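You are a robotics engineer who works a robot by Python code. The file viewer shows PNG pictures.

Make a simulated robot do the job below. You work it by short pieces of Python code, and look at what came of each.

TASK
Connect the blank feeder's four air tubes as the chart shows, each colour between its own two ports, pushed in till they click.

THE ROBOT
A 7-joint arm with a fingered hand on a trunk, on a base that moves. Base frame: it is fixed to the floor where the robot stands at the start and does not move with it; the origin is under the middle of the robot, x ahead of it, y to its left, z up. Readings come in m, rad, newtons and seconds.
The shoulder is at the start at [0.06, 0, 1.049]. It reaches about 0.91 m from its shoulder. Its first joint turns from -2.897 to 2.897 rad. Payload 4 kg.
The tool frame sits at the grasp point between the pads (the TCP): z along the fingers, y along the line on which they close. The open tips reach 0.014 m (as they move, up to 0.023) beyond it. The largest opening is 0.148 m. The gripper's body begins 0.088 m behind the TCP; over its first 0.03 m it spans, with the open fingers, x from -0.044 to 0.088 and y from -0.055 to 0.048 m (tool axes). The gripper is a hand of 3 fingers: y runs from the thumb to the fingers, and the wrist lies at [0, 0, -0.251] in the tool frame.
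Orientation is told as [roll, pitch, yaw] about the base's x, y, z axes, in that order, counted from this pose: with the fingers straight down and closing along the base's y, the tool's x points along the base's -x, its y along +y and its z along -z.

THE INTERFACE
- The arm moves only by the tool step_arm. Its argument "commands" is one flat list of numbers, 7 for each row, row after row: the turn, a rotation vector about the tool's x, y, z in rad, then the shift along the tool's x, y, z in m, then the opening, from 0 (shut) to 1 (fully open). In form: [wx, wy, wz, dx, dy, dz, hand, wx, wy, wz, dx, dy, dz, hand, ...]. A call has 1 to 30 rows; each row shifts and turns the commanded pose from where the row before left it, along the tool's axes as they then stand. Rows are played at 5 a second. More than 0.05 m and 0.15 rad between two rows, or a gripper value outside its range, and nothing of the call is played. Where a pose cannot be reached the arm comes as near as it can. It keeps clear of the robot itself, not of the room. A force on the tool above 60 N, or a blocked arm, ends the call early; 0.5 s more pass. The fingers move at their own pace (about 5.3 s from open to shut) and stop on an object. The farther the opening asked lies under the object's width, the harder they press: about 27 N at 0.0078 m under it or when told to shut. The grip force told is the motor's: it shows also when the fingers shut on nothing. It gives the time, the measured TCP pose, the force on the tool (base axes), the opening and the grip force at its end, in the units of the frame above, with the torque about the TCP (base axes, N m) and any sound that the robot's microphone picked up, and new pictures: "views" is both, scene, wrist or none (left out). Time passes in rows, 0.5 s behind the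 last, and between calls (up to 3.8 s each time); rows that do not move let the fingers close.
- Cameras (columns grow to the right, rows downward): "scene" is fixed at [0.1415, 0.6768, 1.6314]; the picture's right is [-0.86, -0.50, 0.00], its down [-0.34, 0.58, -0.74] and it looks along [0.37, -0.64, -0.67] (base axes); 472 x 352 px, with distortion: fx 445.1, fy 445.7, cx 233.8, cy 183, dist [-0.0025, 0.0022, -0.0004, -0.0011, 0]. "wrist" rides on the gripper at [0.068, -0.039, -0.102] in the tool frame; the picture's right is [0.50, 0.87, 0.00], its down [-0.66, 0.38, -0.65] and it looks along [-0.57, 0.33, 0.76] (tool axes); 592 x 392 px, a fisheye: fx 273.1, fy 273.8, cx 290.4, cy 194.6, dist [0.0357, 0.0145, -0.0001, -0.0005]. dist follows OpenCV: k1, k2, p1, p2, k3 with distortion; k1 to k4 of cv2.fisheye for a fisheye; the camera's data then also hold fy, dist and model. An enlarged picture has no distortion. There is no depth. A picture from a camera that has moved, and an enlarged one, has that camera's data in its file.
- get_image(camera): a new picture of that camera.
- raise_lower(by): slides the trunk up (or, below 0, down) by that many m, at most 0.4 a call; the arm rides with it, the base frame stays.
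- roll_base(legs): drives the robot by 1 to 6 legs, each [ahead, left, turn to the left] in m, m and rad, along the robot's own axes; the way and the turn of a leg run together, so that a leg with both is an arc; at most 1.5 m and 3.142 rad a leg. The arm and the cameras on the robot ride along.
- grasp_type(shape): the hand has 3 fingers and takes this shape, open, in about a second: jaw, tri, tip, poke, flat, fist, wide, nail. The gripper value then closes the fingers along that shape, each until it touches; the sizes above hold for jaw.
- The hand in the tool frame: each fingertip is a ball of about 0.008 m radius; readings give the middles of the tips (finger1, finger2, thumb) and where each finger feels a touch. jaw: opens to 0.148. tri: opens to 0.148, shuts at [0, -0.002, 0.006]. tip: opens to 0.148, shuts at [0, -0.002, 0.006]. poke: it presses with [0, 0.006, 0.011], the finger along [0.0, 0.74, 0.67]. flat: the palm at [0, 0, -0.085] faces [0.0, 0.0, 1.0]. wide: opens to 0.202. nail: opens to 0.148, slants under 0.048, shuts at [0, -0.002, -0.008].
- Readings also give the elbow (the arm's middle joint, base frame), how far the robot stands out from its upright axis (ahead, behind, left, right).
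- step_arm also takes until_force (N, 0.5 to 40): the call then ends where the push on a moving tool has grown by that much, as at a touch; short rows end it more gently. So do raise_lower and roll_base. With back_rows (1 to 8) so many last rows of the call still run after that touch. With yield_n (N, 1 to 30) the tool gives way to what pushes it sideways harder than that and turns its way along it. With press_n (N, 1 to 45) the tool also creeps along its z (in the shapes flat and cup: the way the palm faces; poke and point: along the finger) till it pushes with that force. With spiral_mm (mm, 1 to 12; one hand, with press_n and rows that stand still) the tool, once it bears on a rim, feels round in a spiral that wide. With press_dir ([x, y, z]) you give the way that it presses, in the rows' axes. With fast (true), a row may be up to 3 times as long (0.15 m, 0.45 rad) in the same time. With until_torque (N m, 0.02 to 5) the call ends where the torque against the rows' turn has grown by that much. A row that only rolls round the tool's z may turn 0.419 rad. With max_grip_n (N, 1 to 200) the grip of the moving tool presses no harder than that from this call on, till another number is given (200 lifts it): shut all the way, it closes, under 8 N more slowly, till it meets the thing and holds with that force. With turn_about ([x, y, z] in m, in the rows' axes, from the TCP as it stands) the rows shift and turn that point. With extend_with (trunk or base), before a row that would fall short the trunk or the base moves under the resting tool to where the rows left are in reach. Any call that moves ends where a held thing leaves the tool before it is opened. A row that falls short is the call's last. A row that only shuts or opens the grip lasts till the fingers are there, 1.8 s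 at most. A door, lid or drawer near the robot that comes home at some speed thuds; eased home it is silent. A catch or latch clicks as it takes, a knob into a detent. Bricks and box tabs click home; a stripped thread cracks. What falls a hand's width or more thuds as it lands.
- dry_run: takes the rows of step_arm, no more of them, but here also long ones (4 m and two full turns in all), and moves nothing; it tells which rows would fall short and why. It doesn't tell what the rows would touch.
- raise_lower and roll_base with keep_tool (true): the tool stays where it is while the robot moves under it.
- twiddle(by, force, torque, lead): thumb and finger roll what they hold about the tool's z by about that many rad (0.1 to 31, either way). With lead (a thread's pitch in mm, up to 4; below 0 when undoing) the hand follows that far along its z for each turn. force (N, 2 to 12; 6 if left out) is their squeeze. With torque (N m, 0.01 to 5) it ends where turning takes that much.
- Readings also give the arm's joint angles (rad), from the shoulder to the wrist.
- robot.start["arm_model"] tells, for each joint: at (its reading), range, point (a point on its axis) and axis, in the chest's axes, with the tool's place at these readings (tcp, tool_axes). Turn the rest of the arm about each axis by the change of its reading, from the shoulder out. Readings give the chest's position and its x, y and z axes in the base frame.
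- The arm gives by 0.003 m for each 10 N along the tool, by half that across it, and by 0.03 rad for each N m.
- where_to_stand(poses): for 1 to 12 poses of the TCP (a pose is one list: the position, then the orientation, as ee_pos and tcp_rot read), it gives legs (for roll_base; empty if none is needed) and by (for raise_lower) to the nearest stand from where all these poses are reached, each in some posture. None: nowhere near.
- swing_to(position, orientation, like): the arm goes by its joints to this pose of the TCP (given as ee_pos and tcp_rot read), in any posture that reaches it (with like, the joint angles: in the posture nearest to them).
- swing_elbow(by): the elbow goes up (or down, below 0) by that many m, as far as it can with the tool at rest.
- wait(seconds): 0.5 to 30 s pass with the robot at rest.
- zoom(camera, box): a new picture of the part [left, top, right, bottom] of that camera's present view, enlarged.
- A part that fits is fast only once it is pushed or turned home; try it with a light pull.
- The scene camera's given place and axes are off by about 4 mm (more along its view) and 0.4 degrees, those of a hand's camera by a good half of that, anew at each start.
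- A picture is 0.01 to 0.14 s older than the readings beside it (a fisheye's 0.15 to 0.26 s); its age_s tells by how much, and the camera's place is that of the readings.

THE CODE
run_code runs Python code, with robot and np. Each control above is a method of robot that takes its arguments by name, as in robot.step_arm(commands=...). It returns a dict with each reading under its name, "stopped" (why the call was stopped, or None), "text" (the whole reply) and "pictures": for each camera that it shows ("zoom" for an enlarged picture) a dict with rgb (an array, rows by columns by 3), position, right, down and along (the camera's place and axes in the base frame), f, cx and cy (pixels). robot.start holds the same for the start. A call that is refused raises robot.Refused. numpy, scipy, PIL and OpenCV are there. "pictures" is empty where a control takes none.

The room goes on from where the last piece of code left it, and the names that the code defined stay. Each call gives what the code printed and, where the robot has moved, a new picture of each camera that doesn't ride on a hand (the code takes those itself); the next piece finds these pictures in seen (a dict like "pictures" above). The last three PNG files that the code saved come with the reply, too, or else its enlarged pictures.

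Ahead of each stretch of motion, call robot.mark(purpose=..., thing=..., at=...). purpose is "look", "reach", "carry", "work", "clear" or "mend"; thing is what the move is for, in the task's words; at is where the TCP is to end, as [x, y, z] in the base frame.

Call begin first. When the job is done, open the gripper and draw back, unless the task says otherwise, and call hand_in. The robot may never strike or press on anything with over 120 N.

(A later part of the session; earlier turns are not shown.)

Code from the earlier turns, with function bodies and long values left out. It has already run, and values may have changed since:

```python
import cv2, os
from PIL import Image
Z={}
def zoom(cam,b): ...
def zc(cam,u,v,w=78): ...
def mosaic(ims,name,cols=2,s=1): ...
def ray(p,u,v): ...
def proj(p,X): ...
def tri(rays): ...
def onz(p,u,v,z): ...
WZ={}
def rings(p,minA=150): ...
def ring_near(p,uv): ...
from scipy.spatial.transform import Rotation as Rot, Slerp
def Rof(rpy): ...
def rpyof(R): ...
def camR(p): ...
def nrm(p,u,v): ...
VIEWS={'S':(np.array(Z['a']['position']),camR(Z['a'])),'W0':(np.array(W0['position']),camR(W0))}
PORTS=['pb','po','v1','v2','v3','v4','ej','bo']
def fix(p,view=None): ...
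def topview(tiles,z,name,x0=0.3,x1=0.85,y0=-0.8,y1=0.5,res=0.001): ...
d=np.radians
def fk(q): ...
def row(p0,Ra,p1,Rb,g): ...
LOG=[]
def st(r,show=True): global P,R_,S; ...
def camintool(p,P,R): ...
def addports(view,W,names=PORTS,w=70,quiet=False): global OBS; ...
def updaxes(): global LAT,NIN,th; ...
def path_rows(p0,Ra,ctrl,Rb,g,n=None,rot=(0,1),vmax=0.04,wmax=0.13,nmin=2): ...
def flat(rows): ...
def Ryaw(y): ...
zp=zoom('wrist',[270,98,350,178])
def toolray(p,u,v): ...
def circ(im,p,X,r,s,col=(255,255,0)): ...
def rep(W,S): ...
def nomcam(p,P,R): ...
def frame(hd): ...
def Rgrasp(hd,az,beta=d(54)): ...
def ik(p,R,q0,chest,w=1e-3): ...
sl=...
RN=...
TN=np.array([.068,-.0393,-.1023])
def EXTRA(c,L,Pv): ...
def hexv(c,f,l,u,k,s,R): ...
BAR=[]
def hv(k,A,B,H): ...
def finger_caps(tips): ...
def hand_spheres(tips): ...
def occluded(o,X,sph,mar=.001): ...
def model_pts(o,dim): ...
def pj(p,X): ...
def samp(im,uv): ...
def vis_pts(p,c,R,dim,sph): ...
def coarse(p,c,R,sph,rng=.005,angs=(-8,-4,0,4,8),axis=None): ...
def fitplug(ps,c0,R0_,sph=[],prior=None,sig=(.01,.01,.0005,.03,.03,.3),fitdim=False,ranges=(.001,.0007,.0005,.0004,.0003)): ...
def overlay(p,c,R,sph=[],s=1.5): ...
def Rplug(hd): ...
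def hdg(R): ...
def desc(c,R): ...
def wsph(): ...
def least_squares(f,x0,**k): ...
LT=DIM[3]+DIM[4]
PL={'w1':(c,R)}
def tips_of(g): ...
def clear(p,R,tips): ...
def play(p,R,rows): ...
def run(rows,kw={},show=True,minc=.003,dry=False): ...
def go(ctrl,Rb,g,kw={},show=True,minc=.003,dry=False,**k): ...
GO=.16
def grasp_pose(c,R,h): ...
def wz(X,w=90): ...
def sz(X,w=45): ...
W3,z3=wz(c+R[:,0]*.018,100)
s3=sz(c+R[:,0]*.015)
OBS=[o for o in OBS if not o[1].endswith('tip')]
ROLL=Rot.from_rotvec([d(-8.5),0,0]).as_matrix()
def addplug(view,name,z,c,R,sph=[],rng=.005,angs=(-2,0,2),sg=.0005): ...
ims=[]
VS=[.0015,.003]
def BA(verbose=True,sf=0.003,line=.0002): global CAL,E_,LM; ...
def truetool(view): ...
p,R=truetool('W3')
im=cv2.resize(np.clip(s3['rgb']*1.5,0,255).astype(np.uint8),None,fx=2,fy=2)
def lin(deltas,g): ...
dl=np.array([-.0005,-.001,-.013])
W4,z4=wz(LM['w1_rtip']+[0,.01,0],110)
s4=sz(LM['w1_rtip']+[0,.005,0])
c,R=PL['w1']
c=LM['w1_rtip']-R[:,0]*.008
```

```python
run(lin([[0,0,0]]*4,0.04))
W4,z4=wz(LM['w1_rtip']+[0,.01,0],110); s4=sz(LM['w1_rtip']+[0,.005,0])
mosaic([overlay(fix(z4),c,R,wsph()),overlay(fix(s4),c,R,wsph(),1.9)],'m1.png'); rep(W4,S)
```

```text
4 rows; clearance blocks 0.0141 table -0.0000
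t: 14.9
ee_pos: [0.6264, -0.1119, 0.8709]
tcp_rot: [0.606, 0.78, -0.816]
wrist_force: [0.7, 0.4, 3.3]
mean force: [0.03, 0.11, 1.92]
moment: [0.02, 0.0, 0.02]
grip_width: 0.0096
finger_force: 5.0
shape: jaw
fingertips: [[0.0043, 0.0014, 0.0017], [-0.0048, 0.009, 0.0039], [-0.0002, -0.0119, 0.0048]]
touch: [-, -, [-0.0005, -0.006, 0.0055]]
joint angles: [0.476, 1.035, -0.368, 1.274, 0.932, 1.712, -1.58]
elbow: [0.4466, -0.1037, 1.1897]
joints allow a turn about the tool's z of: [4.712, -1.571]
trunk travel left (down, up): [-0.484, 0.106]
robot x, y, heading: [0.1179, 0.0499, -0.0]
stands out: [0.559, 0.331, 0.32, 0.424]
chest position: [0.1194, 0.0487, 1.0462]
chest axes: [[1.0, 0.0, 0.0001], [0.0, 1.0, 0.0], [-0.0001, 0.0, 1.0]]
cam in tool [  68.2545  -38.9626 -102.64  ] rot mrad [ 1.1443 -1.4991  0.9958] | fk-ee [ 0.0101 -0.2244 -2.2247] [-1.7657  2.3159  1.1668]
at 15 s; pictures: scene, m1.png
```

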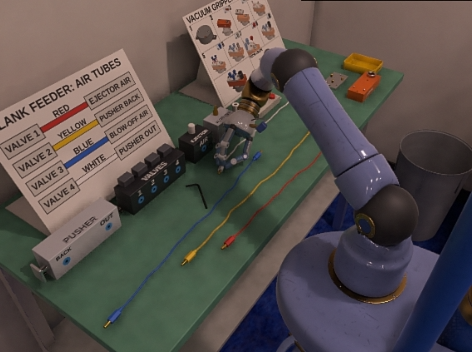

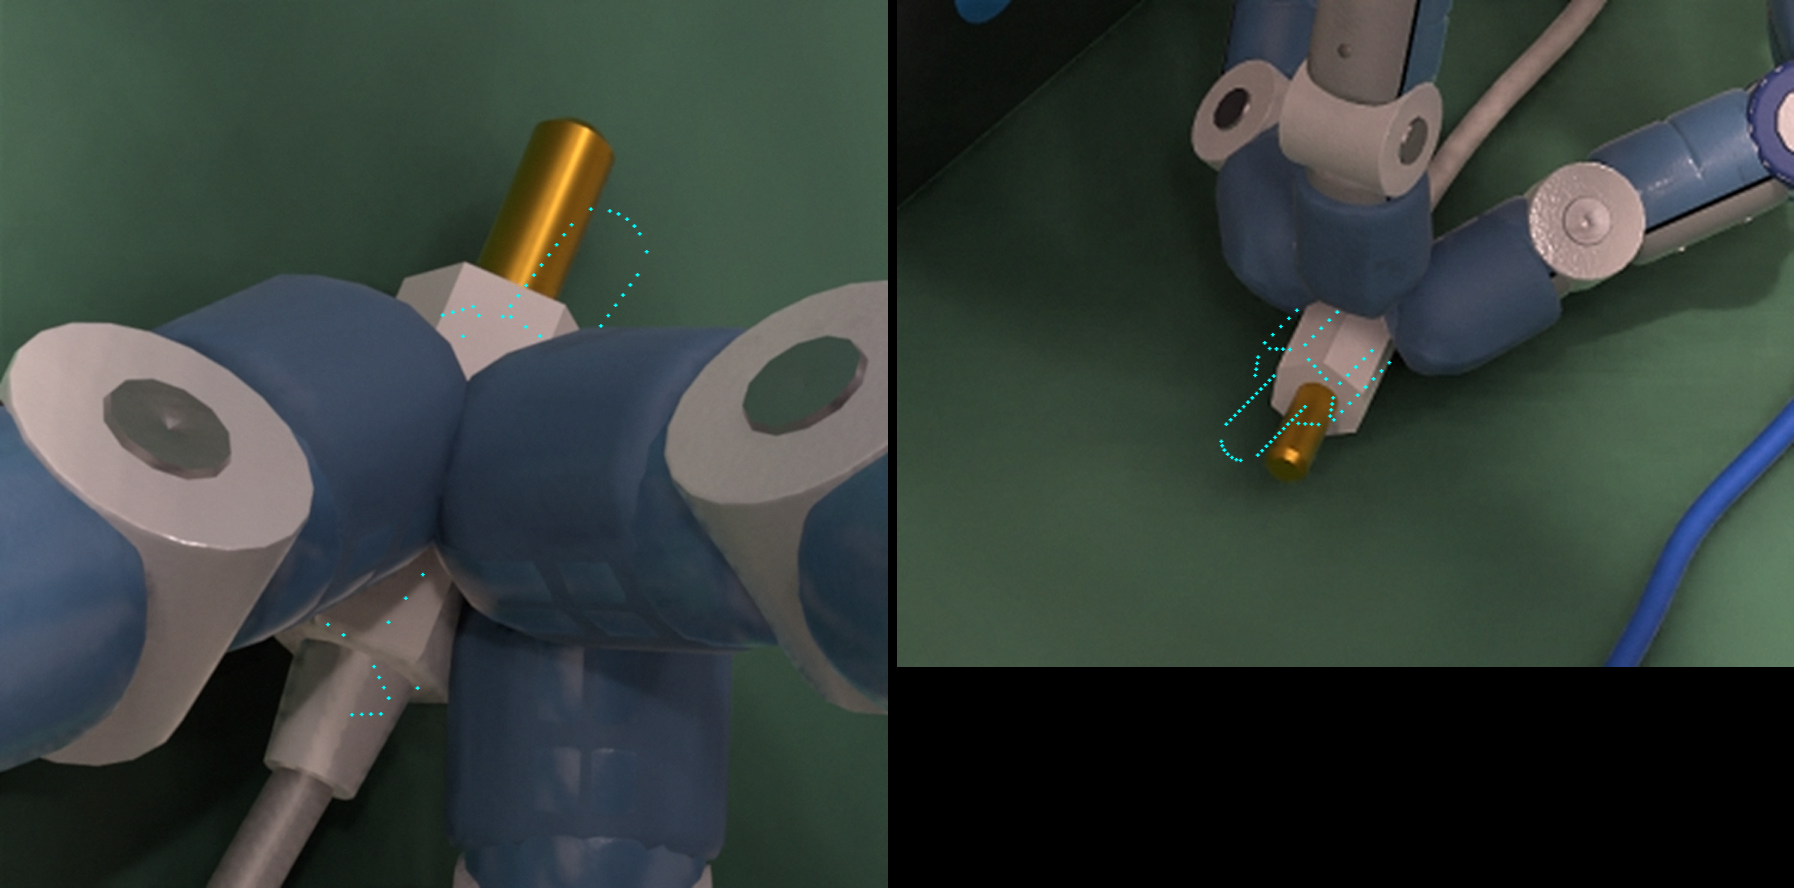

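```python
def wfix(z):
    q=dict(z); tm=TN+RN@CAL['M'][:3]; Rm=RN@Rot.from_rotvec(CAL['M'][3:]).as_matrix()
    q['position']=P+R_@tm; q['right'],q['down'],q['along']=(R_@Rm).T; return q
addports('W4',W4); BA(sf=1e-5); updaxes()
zf=fix(z4,'W4'); sf_=fix(s4)
c1,R1,sc=coarse(zf,c,R,wsph(),.007,(6,9,12,15)); c1,R1,i=fitplug([zf],c1,R1,wsph(),sig=(.01,.01,.003,.3,.1,.2)); print(sc,desc(c1,R1),i)
c2,R2,sc=coarse(sf_,c1,R1,wsph(),.003,(-3,0,3)); c2,R2,i=fitplug([sf_],c2,R2,wsph(),sig=(.01,.01,.001,.3,.1,.2)); print(sc,desc(c2,R2),i)
c3,R3,i=fitplug([zf,sf_],c1,R1,wsph(),sig=(.01,.01,.003,.3,.1,.2),ranges=(.0015,.001,.0007,.0005,.0004)); print(desc(c3,R3),i)
p,Rt=truetool('W4'); print(p-P)
for t in S['fingertips']: print(p+Rt@t, Rplug(hdg(R3)).T@(p+Rt@t-c3)*1000)
mosaic([overlay(zf,c3,R3,wsph()),overlay(sf_,c3,R3,wsph(),1.9)],'m1.png'); mosaic([W4['rgb']],'w0.png',1,2)
```

```text
pb lat,up,radius mm [-119.9399    2.4345    8.9679] rms 0.24 False
po lat,up,radius mm [-0.0434  2.4465  9.0533] rms 0.22 True
v1 lat,up,radius mm [0.435  2.348  9.5301] rms 0.10 True
v2 lat,up,radius mm [0.4901 2.239  9.6041] rms 0.08 True
v3 lat,up,radius mm [0.3037 2.1641 9.6157] rms 0.06 True
v4 lat,up,radius mm [0.4805 1.9971 9.5598] rms 0.68 False
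ej lat,up,radius mm [0.0993 1.7744 9.5648] rms 1.09 False
cost 16.436760023364528 187
S [ 0.0012 -0.0012 -0.0053  0.0044  0.0042 -0.0019]
M [ 0.0006  0.0004  0.0006  0.0019 -0.0022  0.0022]
zt 0.8519730718804305
zp 0.8809270300836816
zc 0.8577463089852844
ztop 0.915623735833064
line [0.7079 0.0818]
foc [-0.  0.]
W0 [ 0.0006  0.0004  0.0004  0.0011 -0.0019 -0.0006]
W1 [-0.0004 -0.0005  0.0007  0.0008 -0.0001  0.0007]
W2 [-0.0007  0.0016 -0.0022 -0.0044 -0.0018  0.0046]
W3 [-0.0006 -0.0007  0.0004  0.0038 -0.0018 -0.0062]
W4 [-0.0009  0.0001  0.0007  0.     -0.0011 -0.0004]
0.8446143844181544 rear [ 0.6297 -0.1189  0.8578] tip [ 0.6202 -0.079   0.8573] heading 103.4 pitch(up) -0.8 roll -8.8 {'n': [(52, 54)], 'rms': 0.47, 'dx': array([-0.7,  0.3,  0.7, -0.7, 18.5, -5.3]), 'sd': array([ 0.4,  0.5,  0.9, 25.7, 11.5,  8.8])}
0.7124130397164923 rear [ 0.6302 -0.1181  0.8577] tip [ 0.6201 -0.0784  0.8583] heading 104.4 pitch(up) 0.9 roll -8.5 {'n': [(73, 75)], 'rms': 0.51, 'dx': array([  0.9,  -0.3,   0. ,   4.9, -30.5,  13.1]), 'sd': array([ 1.1,  0.2,  1. , 16.5, 11.6,  5.8])}
rear [ 0.6306 -0.1187  0.8575] tip [ 0.6203 -0.079   0.8573] heading 104.5 pitch(up) -0.2 roll -8.4 {'n': [(52, 52), (72, 74)], 'rms': 0.86, 'dx': array([  0. ,  -0.7,  -0.4,   7.2, -12.3,  19. ]), 'sd': array([ 0.1,  0.1,  0.2, 16.7,  9.4,  5.6])}
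[ 0.     -0.0005 -0.0009]
[ 0.6256 -0.1084  0.8726] [11.1959  2.3193 15.0648]
[ 0.6367 -0.1093  0.8679] [ 7.5554 -8.2056 10.4406]
[ 0.6162 -0.1119  0.8622] [10.2115 12.2663  4.7285]
at 15 s; pictures: m1.png, w0.png
```

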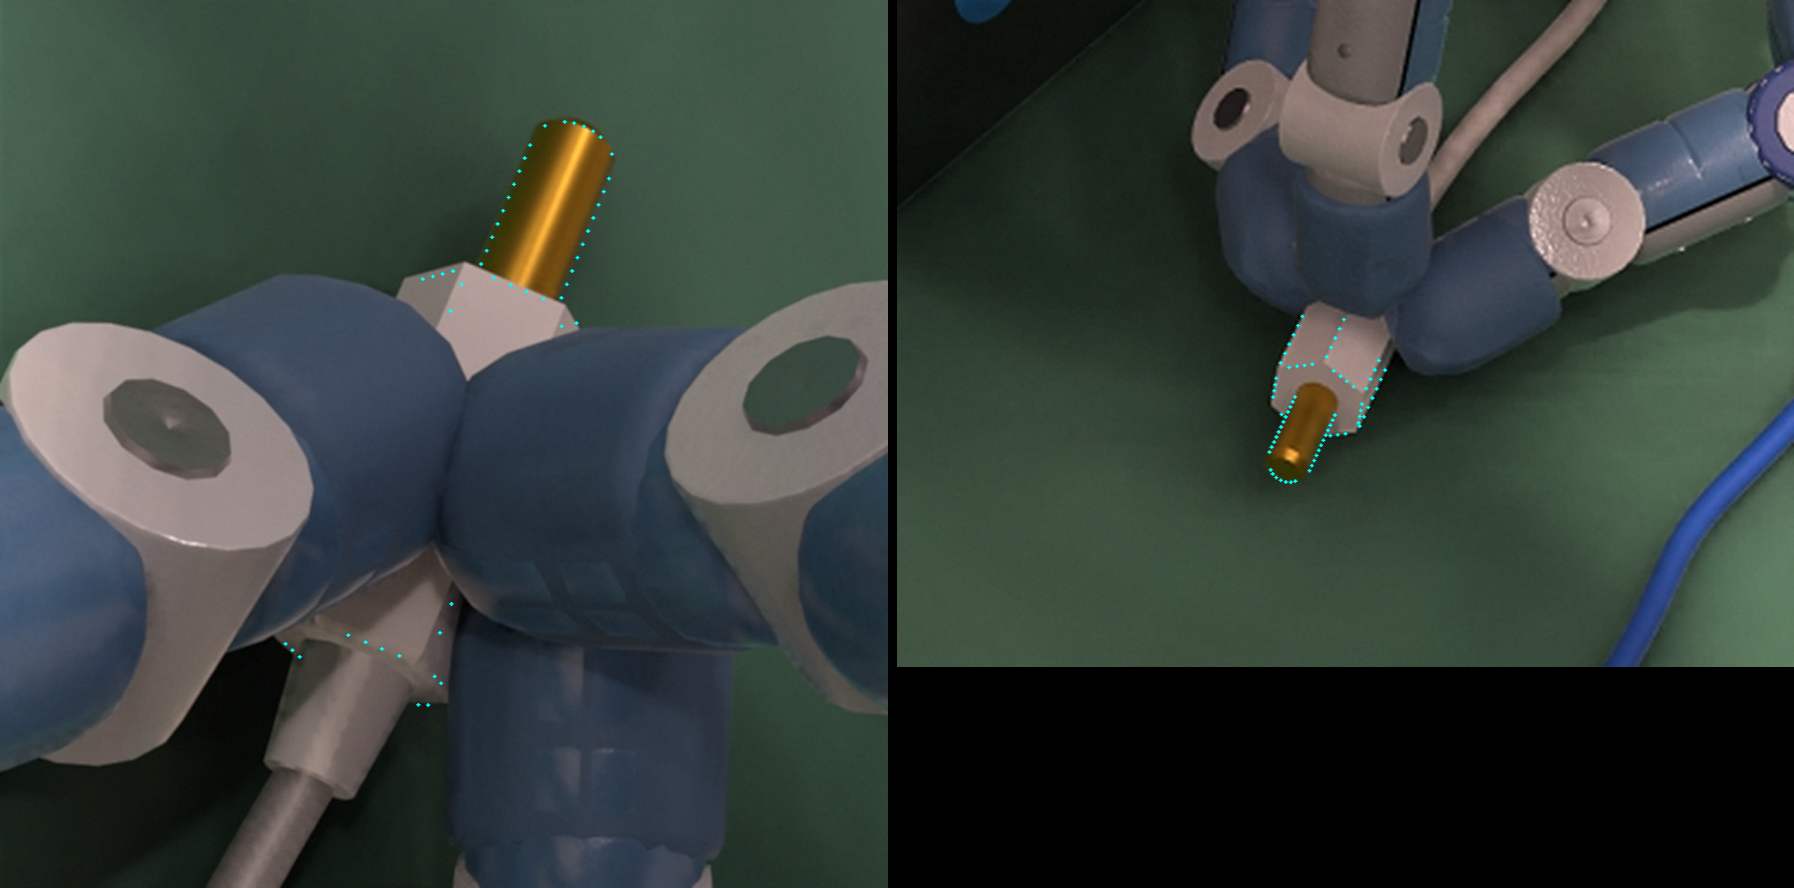

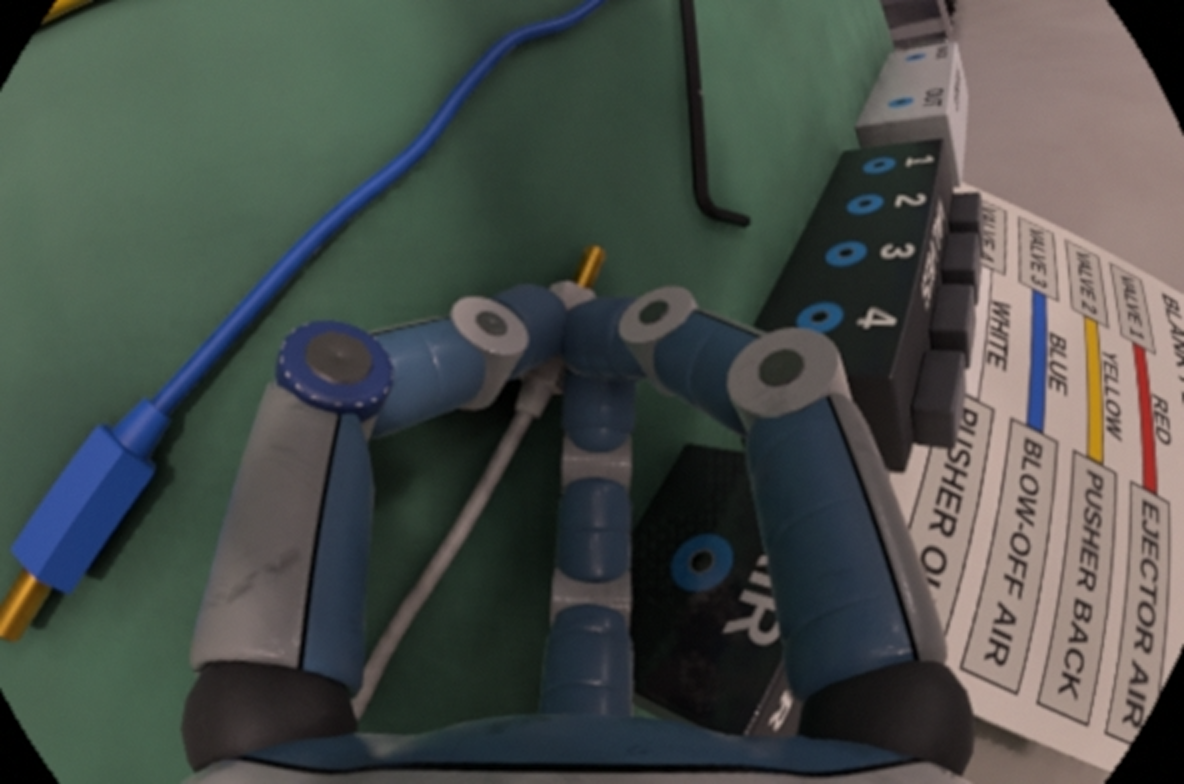

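```python
c,R=c3,R3
t=np.array(tips_of(.11)); mid=(t[1]+t[2])/2
dl=(c+R[:,0]*.010)-(p+Rt@mid); print(dl); dl[2]=0
robot.mark(purpose='mend',thing='white tube, left plug',at=(P+dl).tolist())
run(lin([[0,0,0]]*3+[dl],.15))
def look(c,R,view=None,rng=.004,angs=(-6,-3,0,3,6),axis=None,sig=(.01,.01,.003,.3,.2,.2),w=110):
    global Wl,zl,sl
    Wl,zl=wz(c+R[:,0]*.02,w); sl=sz(c+R[:,0]*.015); zf=wfix(zl); sf=fix(sl); sph=wsph()
    c1,R1,sc=coarse(zf,c,R,sph,rng,angs,axis); c1,R1,i=fitplug([zf],c1,R1,sph,sig=sig); print('wrist %.2f'%sc,desc(c1,R1),i)
    c2,R2,sc=coarse(sf,c1,R1,sph,.004,(-3,0,3)); c2,R2,i=fitplug([sf],c2,R2,sph,sig=sig); print('scene %.2f'%sc,desc(c2,R2),i)
    print('tips in plug frame',[np.round(Rplug(hdg(R1)).T@(P+R_@t-c1)*1000,1).tolist() for t in S['fingertips']])
    mosaic([overlay(zf,c1,R1,sph),overlay(sf,c2,R2,sph,1.9)],'m1.png')
    return c1,R1
c,R=look(c,R)
```

```text
[ 0.0017  0.0033 -0.0025]
4 rows; clearance blocks 0.0125 table -0.0010
t: 16.8
ee_pos: [0.6274, -0.1067, 0.8699]
tcp_rot: [0.598, 0.782, -0.819]
wrist_force: [-0.2, -1.5, 2.6]
moment: [0.0, 0.08, 0.02]
grip_width: 0.0235
finger_force: 0.1
shape: jaw
fingertips: [[0.0161, 0.0087, 0.0062], [-0.0164, 0.0088, 0.0059], [-0.0002, -0.0205, 0.0046]]
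touch: [-, -, [-0.0051, -0.0215, 0.0152]]
joint angles: [0.469, 1.031, -0.365, 1.278, 0.934, 1.707, -1.574]
elbow: [0.4436, -0.0997, 1.1912]
joints allow a turn about the tool's z of: [4.712, -1.571]
trunk travel left (down, up): [-0.484, 0.106]
robot x, y, heading: [0.1179, 0.0499, -0.0]
stands out: [0.565, 0.331, 0.32, 0.42]
chest position: [0.1194, 0.0486, 1.0462]
chest axes: [[1.0, -0.0001, 0.0001], [0.0001, 1.0, 0.0001], [-0.0001, -0.0001, 1.0]]
wrist 0.74 rear [ 0.6265 -0.1165  0.8587] tip [ 0.62   -0.076   0.8582] heading 99.1 pitch(up) -0.6 roll 0.1 {'n': [(97, 97)], 'rms': 0.34, 'dx': array([ -0.8,   0.2,   1.1, 147.8,   6.6,  10.7]), 'sd': array([ 0.3,  0.3,  0.6, 11.3,  8.8,  6.3])}
scene 0.73 rear [ 0.6271 -0.1178  0.8587] tip [ 0.6201 -0.0774  0.8591] heading 99.9 pitch(up) 0.6 roll -0.1 {'n': [(94, 96)], 'rms': 0.38, 'dx': array([  1. ,   0.2,   0.2,  -2.8, -22.5,  14.2]), 'sd': array([ 2.6,  1.1,  2.4, 15.8,  8.6,  5.8])}
tips in plug frame [[25.1, -4.9, 22.4], [5.7, -17.8, -0.3], [10.3, 15.4, 0.2]]
at 17 s; pictures: scene, m1.png
```

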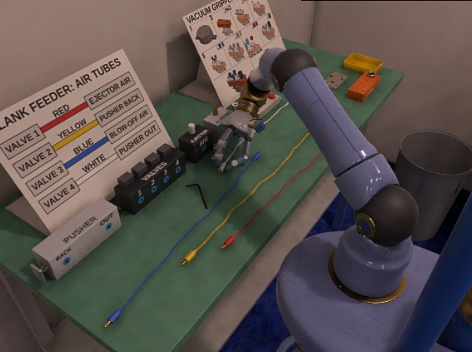

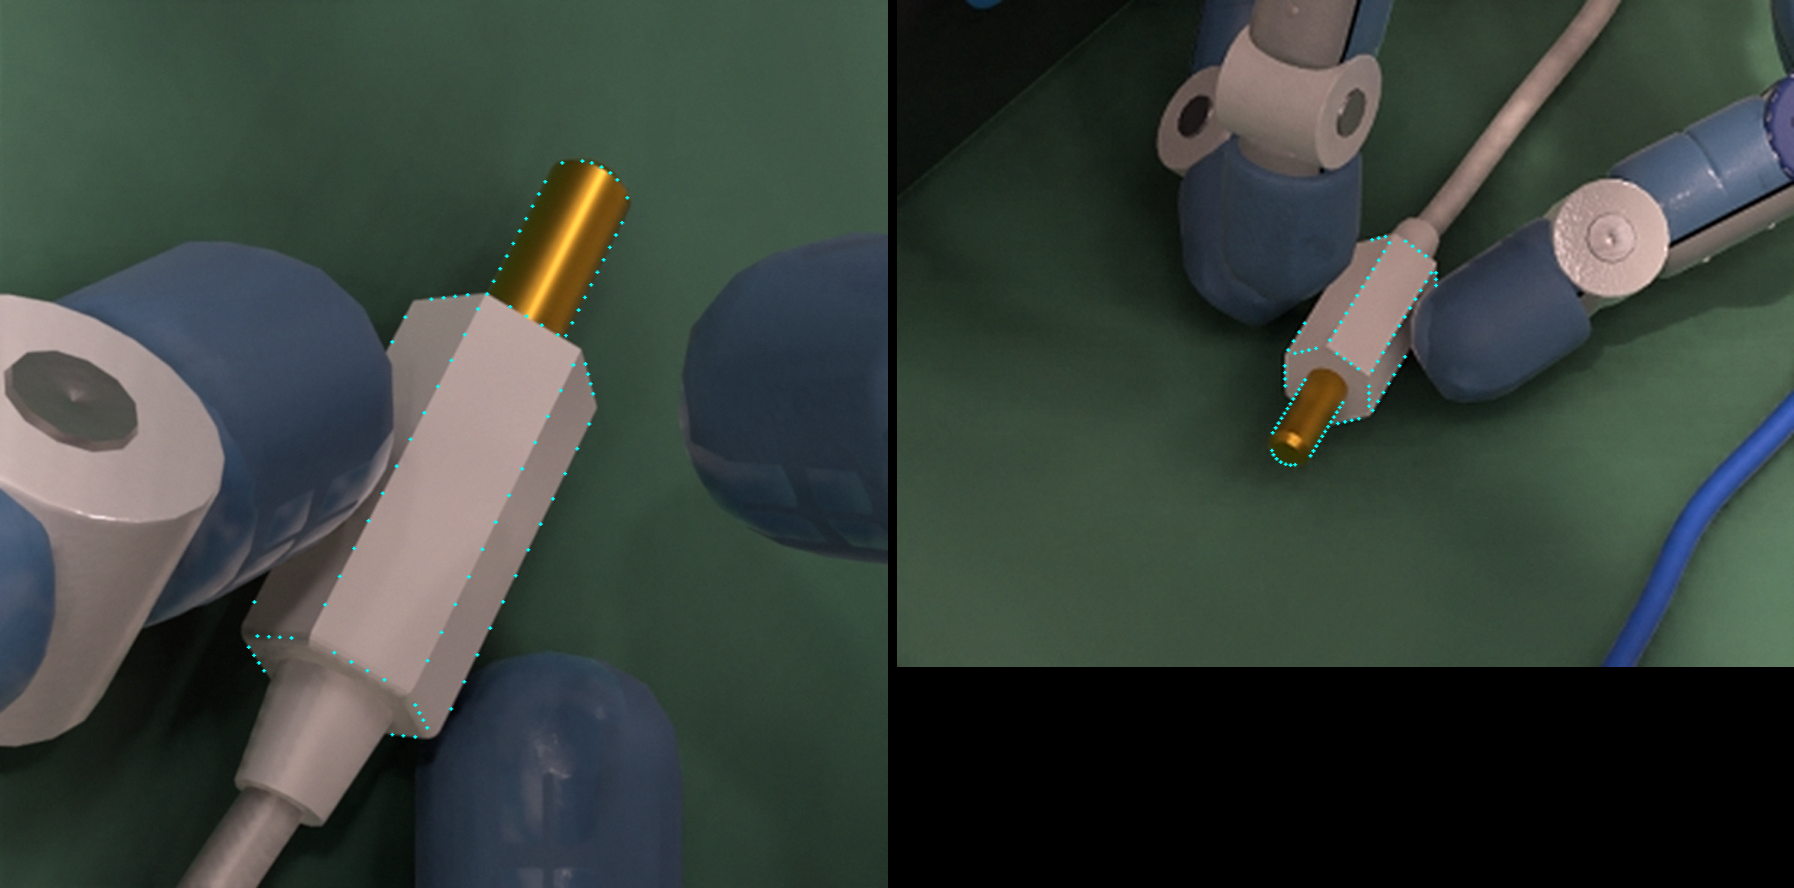

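```python
run(lin([[-.0005,0,-.0005],[0,0,-.0005],[0,0,0],[0,0,0]],.09))
c,R=look(c,R)
```

```text
4 rows; clearance blocks 0.0139 table -0.0032
t: 18.5
ee_pos: [0.6279, -0.1067, 0.8686]
tcp_rot: [0.601, 0.781, -0.817]
wrist_force: [-0.2, -0.5, 3.1]
mean force: [-0.02, -0.03, 3.02]
moment: [-0.04, 0.01, -0.03]
grip_width: 0.0133
finger_force: 3.8
shape: jaw
fingertips: [[0.0037, 0.0007, 0.0012], [-0.0066, 0.0098, 0.0043], [0.0001, -0.0125, 0.0035]]
touch: [-, [-0.005, 0.0039, 0.0076], [-0.0027, -0.0065, 0.0048]]
joint angles: [0.469, 1.033, -0.363, 1.279, 0.934, 1.705, -1.576]
elbow: [0.4436, -0.0997, 1.1912]
joints allow a turn about the tool's z of: [4.712, -1.571]
trunk travel left (down, up): [-0.484, 0.106]
robot x, y, heading: [0.1179, 0.0499, -0.0]
stands out: [0.562, 0.331, 0.32, 0.42]
chest position: [0.1194, 0.0487, 1.0462]
chest axes: [[1.0, 0.0, 0.0001], [0.0, 1.0, 0.0], [-0.0001, 0.0, 1.0]]
wrist 0.70 rear [ 0.6305 -0.118   0.8583] tip [ 0.6225 -0.0778  0.8575] heading 101.2 pitch(up) -1.1 roll 11.5 {'n': [(57, 57)], 'rms': 0.5, 'dx': array([  0.2,  -0.4,  -0.4, 200.2,   5.5, -16.2]), 'sd': array([ 0.4,  0.6,  0.8, 28.4, 11. ,  9.7])}
scene 0.69 rear [ 0.6328 -0.1185  0.8573] tip [ 0.624  -0.0784  0.8579] heading 102.5 pitch(up) 0.8 roll 12.8 {'n': [(62, 63)], 'rms': 0.45, 'dx': array([  0.4,  -0.4,  -0.6,  22.7, -27.2,  27.8]), 'sd': array([ 2.8,  1.6,  2.4, 22.5, 11.3,  9. ])}
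tips in plug frame [[14.8, 0.9, 12.5], [12.0, -11.8, 7.1], [13.2, 11.2, 3.3]]
at 18 s; pictures: scene, m1.png
```

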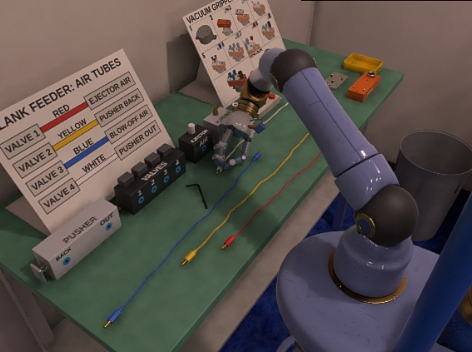

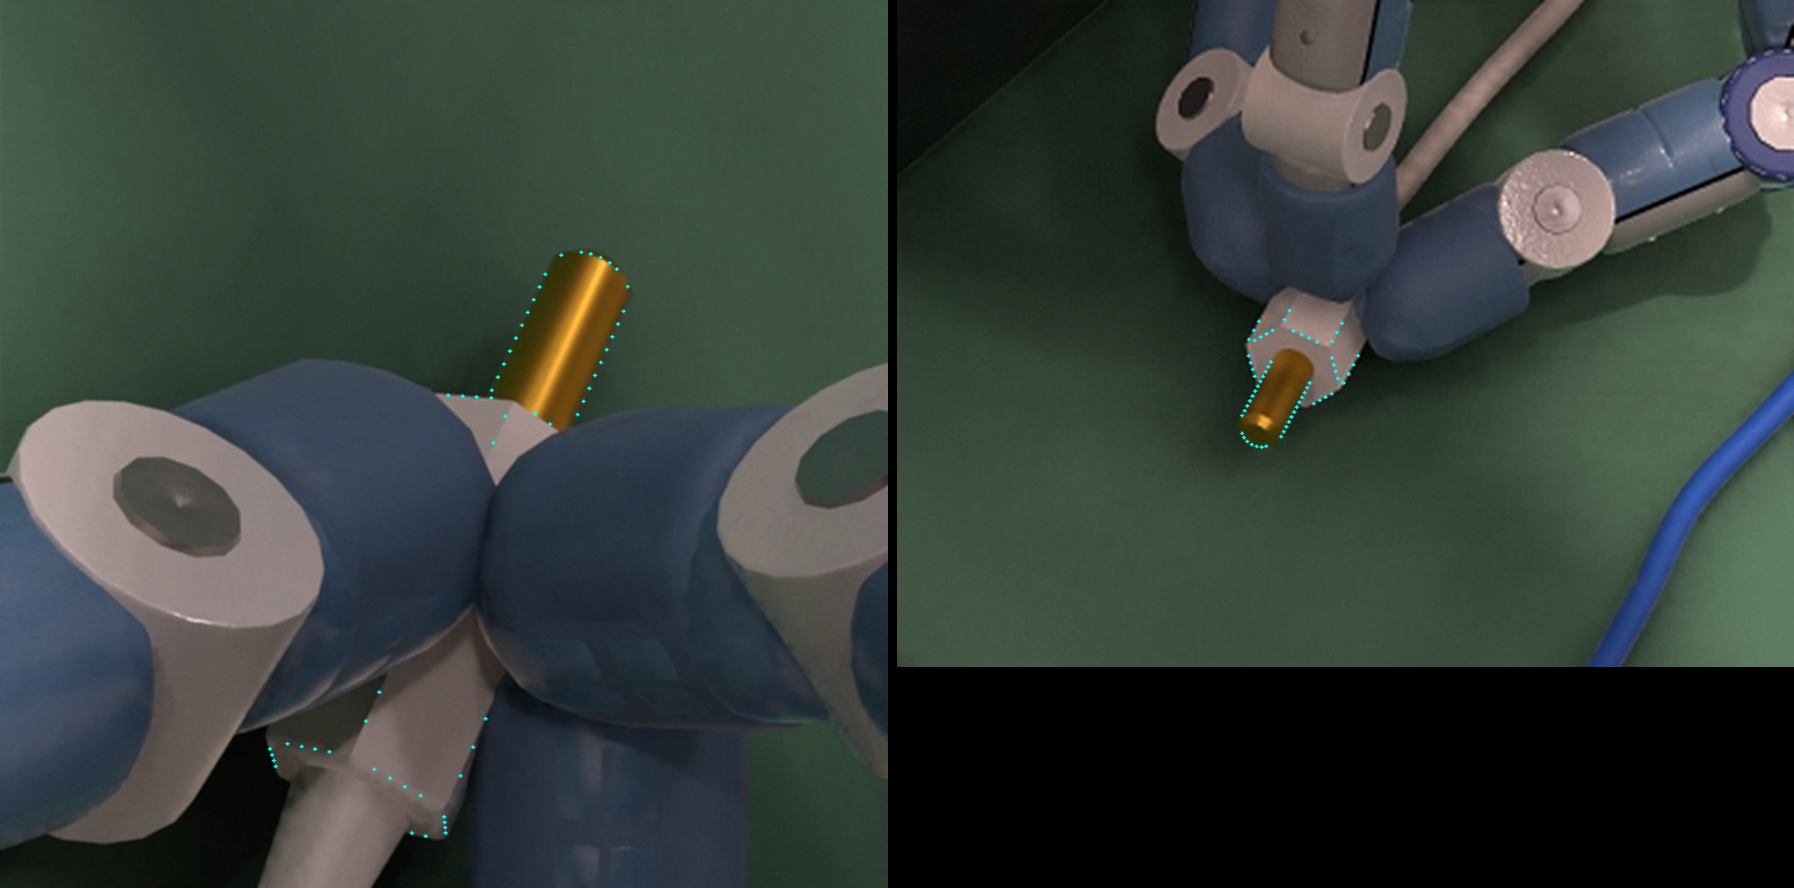

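```python
ct,Rt_=R_.T@(c-P),R_.T@R
robot.mark(purpose='carry',thing='white tube, left plug',at=(P+[0,0,.03]).tolist())
run(lin([[0,0,.003],[0,0,.005],[0,0,.008],[0,0,.008],[0,0,.006]],.09))
c,R=look(P+R_@ct,R_@Rt_,sig=(.01,.01,.01,.3,.3,.3)); mosaic([Wl['rgb']],'w0.png',1,2)
```

```text
5 rows; clearance blocks 0.0146 table 0.0039
t: 19.6
ee_pos: [0.6285, -0.1075, 0.8919]
tcp_rot: [0.6, 0.78, -0.817]
wrist_force: [-0.6, 0.2, -0.2]
moment: [-0.02, -0.01, -0.02]
grip_width: 0.0119
finger_force: 0.0
shape: jaw
fingertips: [[0.0123, 0.007, 0.0061], [-0.0117, 0.0067, 0.0063], [-0.0001, -0.0147, 0.006]]
joint angles: [0.454, 0.997, -0.393, 1.283, 0.941, 1.74, -1.56]
elbow: [0.442, -0.0955, 1.2036]
joints allow a turn about the tool's z of: [4.712, -1.571]
trunk travel left (down, up): [-0.483, 0.107]
robot x, y, heading: [0.1179, 0.0499, -0.0]
stands out: [0.562, 0.331, 0.32, 0.421]
chest position: [0.1195, 0.0486, 1.0466]
chest axes: [[1.0, 0.0, -0.0001], [0.0, 1.0, 0.0001], [0.0001, -0.0001, 1.0]]
stopped in row 4: the held thing left the tool; the commanded pose is now the measured one
wrist 0.14 rear [ 0.6261 -0.1194  0.8818] tip [ 0.6176 -0.0796  0.8768] heading 102.1 pitch(up) -7.0 roll 12.9 {'n': [(15, 79)], 'rms': 0.5, 'dx': array([   0.6,    0. ,   -0.6,   31.5,   80.3, -110.5]), 'sd': array([  2.1,   4.8,   4. ,  42. , 109. , 148.2])}
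scene 0.24 rear [ 0.6206 -0.1212  0.8875] tip [ 0.6148 -0.0825  0.8753] heading 98.5 pitch(up) -17.4 roll 9.4 {'n': [(36, 81)], 'rms': 0.89, 'dx': array([ -0.2,   2.5,   3.9, -41.9, 166. , -94.8]), 'sd': array([ 5. ,  3.1,  4.8, 52.6, 38.5, 29.6])}
tips in plug frame [[24.0, -7.8, 18.0], [9.5, -16.3, 0.9], [14.5, 7.5, 0.6]]
at 20 s; pictures: scene, m1.png, w0.png
```

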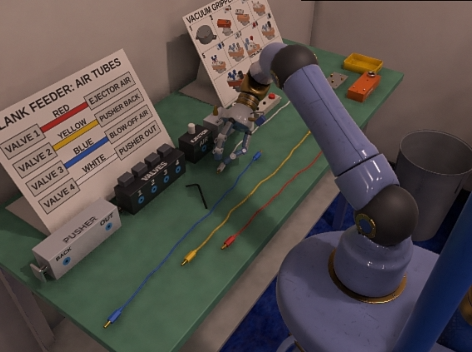

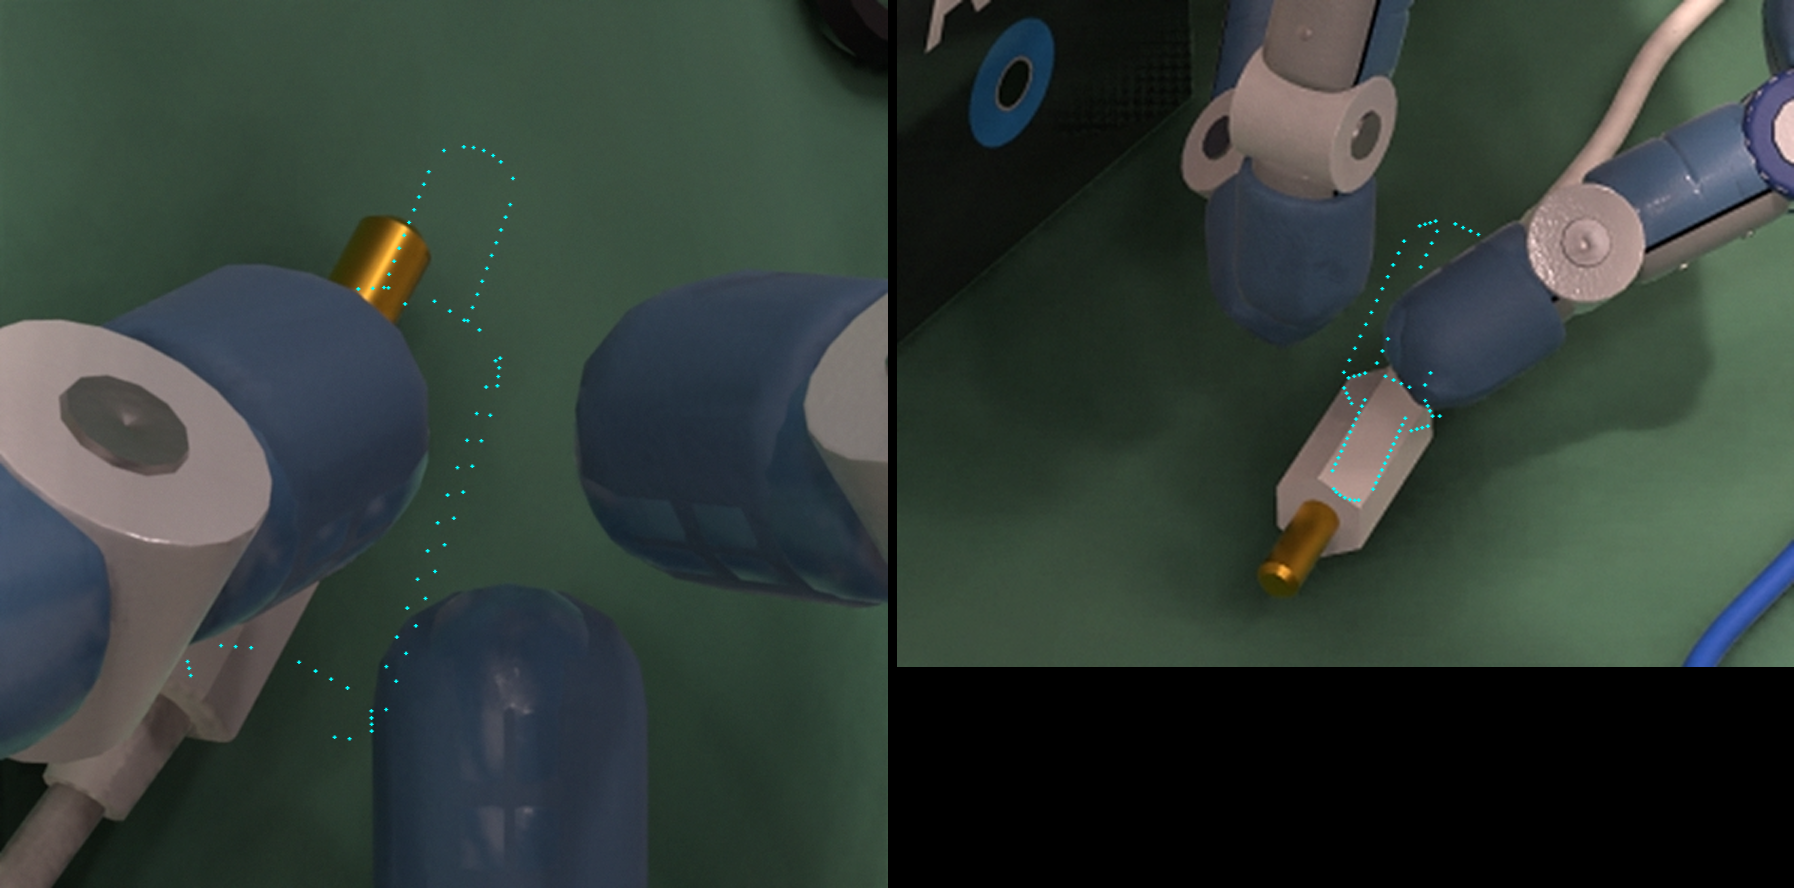

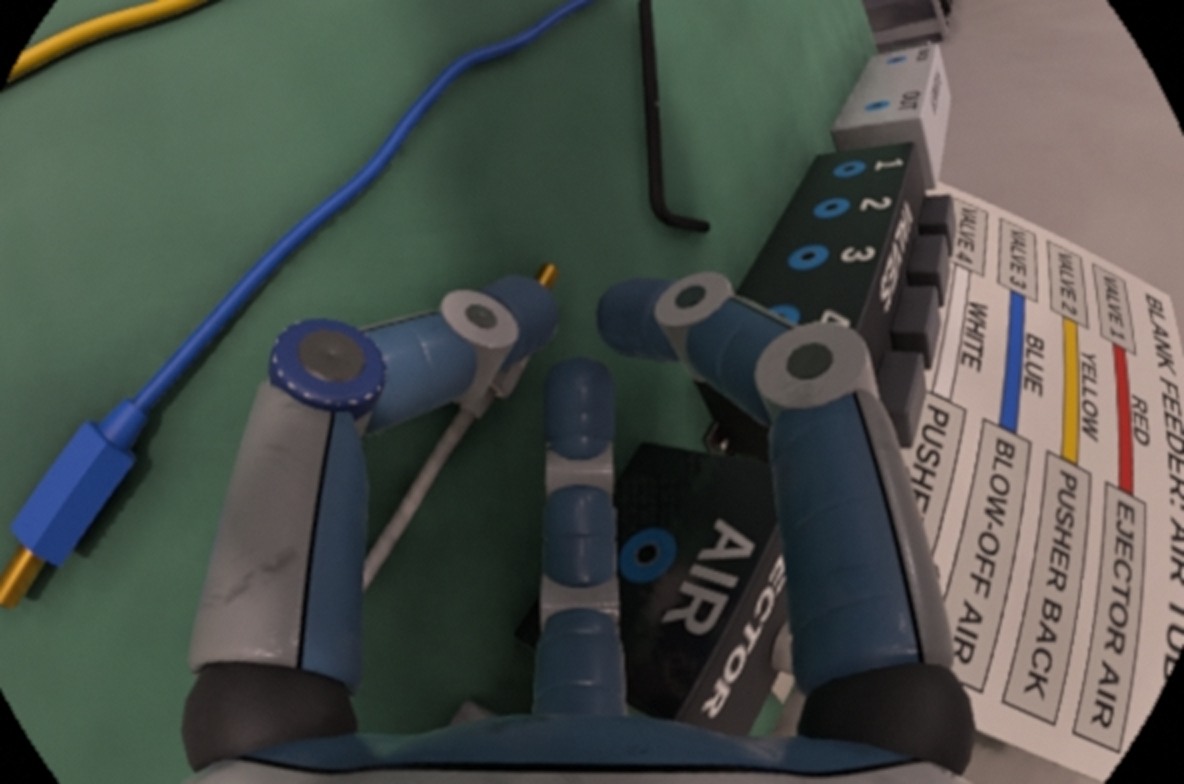

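```python
def locate(c,R,rng=.012,angs=(-12,-8,-4,0,4,8,12),sph=None,w=50):
    sph=wsph() if sph is None else sph
    s=fix(sz(c+R[:,0]*.015,w)); best=None
    for ro in (-20,0,20):
        r=coarse(s,c,Rplug(hdg(R))@Rot.from_rotvec([d(ro),0,0]).as_matrix(),sph,rng,angs)
        if best is None or r[2]>best[2]: best=r
    c,R,i=fitplug([s],best[0],best[1],sph,sig=(.01,.01,.01,.3,.1,.2),prior=None)
    m=c+R[:,0]*.013; v=m-s['position']; c=c+v*(CAL['zc']-m[2])/v[2]
    print('scene %.2f'%best[2],desc(c,R),i['n'],i['rms']); mosaic([overlay(s,c,R,sph,1.9)],'m2.png'); return c,R
c,R=locate(np.array([.629,-.118,CAL['zc']]),Rplug(d(100)),.006)
t=np.array(tips_of(.11)); mid=(t[1]+t[2])/2
tg=c+R[:,0]*.009-R_@mid+[-.0003,.0005,0]; tg[2]=.8696; dl=tg-P; print(dl)
robot.mark(purpose='mend',thing='white tube, left plug',at=tg.tolist())
h=dl*[1,1,0]; v=dl*[0,0,1]
run(lin([h*.5+v*.1,h*.5+v*.15,v*.25,v*.25,v*.15,v*.1],.15),dict(max_grip_n=1.2))
c,R=look(c,R)
```

```text
scene 0.63 rear [ 0.6303 -0.119   0.8576] tip [ 0.624  -0.0785  0.8581] heading 98.7 pitch(up) 0.8 roll 0.2 [(96, 101)] 0.41
[ 0.0001 -0.0023 -0.0223]
6 rows; clearance blocks 0.0118 table -0.0024
t: 21.1
ee_pos: [0.6275, -0.1107, 0.8692]
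tcp_rot: [0.6, 0.782, -0.817]
wrist_force: [-0.1, -0.1, 3.7]
moment: [-0.03, 0.05, -0.01]
grip_width: 0.0211
finger_force: 0.2
shape: jaw
fingertips: [[0.0161, 0.0088, 0.0051], [-0.0152, 0.0102, 0.0066], [-0.0003, -0.0177, 0.0058]]
touch: [-, -, [-0.0053, -0.0197, 0.0155]]
joint angles: [0.466, 1.04, -0.38, 1.269, 0.942, 1.719, -1.58]
elbow: [0.4473, -0.1009, 1.1918]
joints allow a turn about the tool's z of: [4.712, -1.571]
trunk travel left (down, up): [-0.483, 0.107]
robot x, y, heading: [0.1179, 0.0499, -0.0]
stands out: [0.565, 0.331, 0.32, 0.423]
chest position: [0.1192, 0.0487, 1.0466]
chest axes: [[1.0, 0.0, 0.0002], [0.0, 1.0, -0.0001], [-0.0002, 0.0001, 1.0]]
wrist 0.86 rear [ 0.6279 -0.1196  0.8567] tip [ 0.6223 -0.0789  0.8563] heading 97.9 pitch(up) -0.6 roll -0.1 {'n': [(87, 89)], 'rms': 0.35, 'dx': array([  0.5,  -0.7,  -1. ,  -5.4,  24.8, -15.1]), 'sd': array([ 0.3,  0.5,  0.6, 12.3,  8.7,  7.4])}
scene 0.71 rear [ 0.6304 -0.1195  0.857 ] tip [ 0.6243 -0.079   0.8577] heading 98.5 pitch(up) 0.9 roll -0.0 {'n': [(87, 88)], 'rms': 0.41, 'dx': array([  1.2,   0.5,   0.5,   1.6, -26.3,  10.7]), 'sd': array([ 2.6,  1.1,  2.4, 16.5,  9.9,  6. ])}
tips in plug frame [[23.6, -2.8, 24.4], [6.9, -17.1, 2.0], [10.6, 14.4, 1.8]]
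at 21 s; pictures: scene, m2.png, m1.png
```

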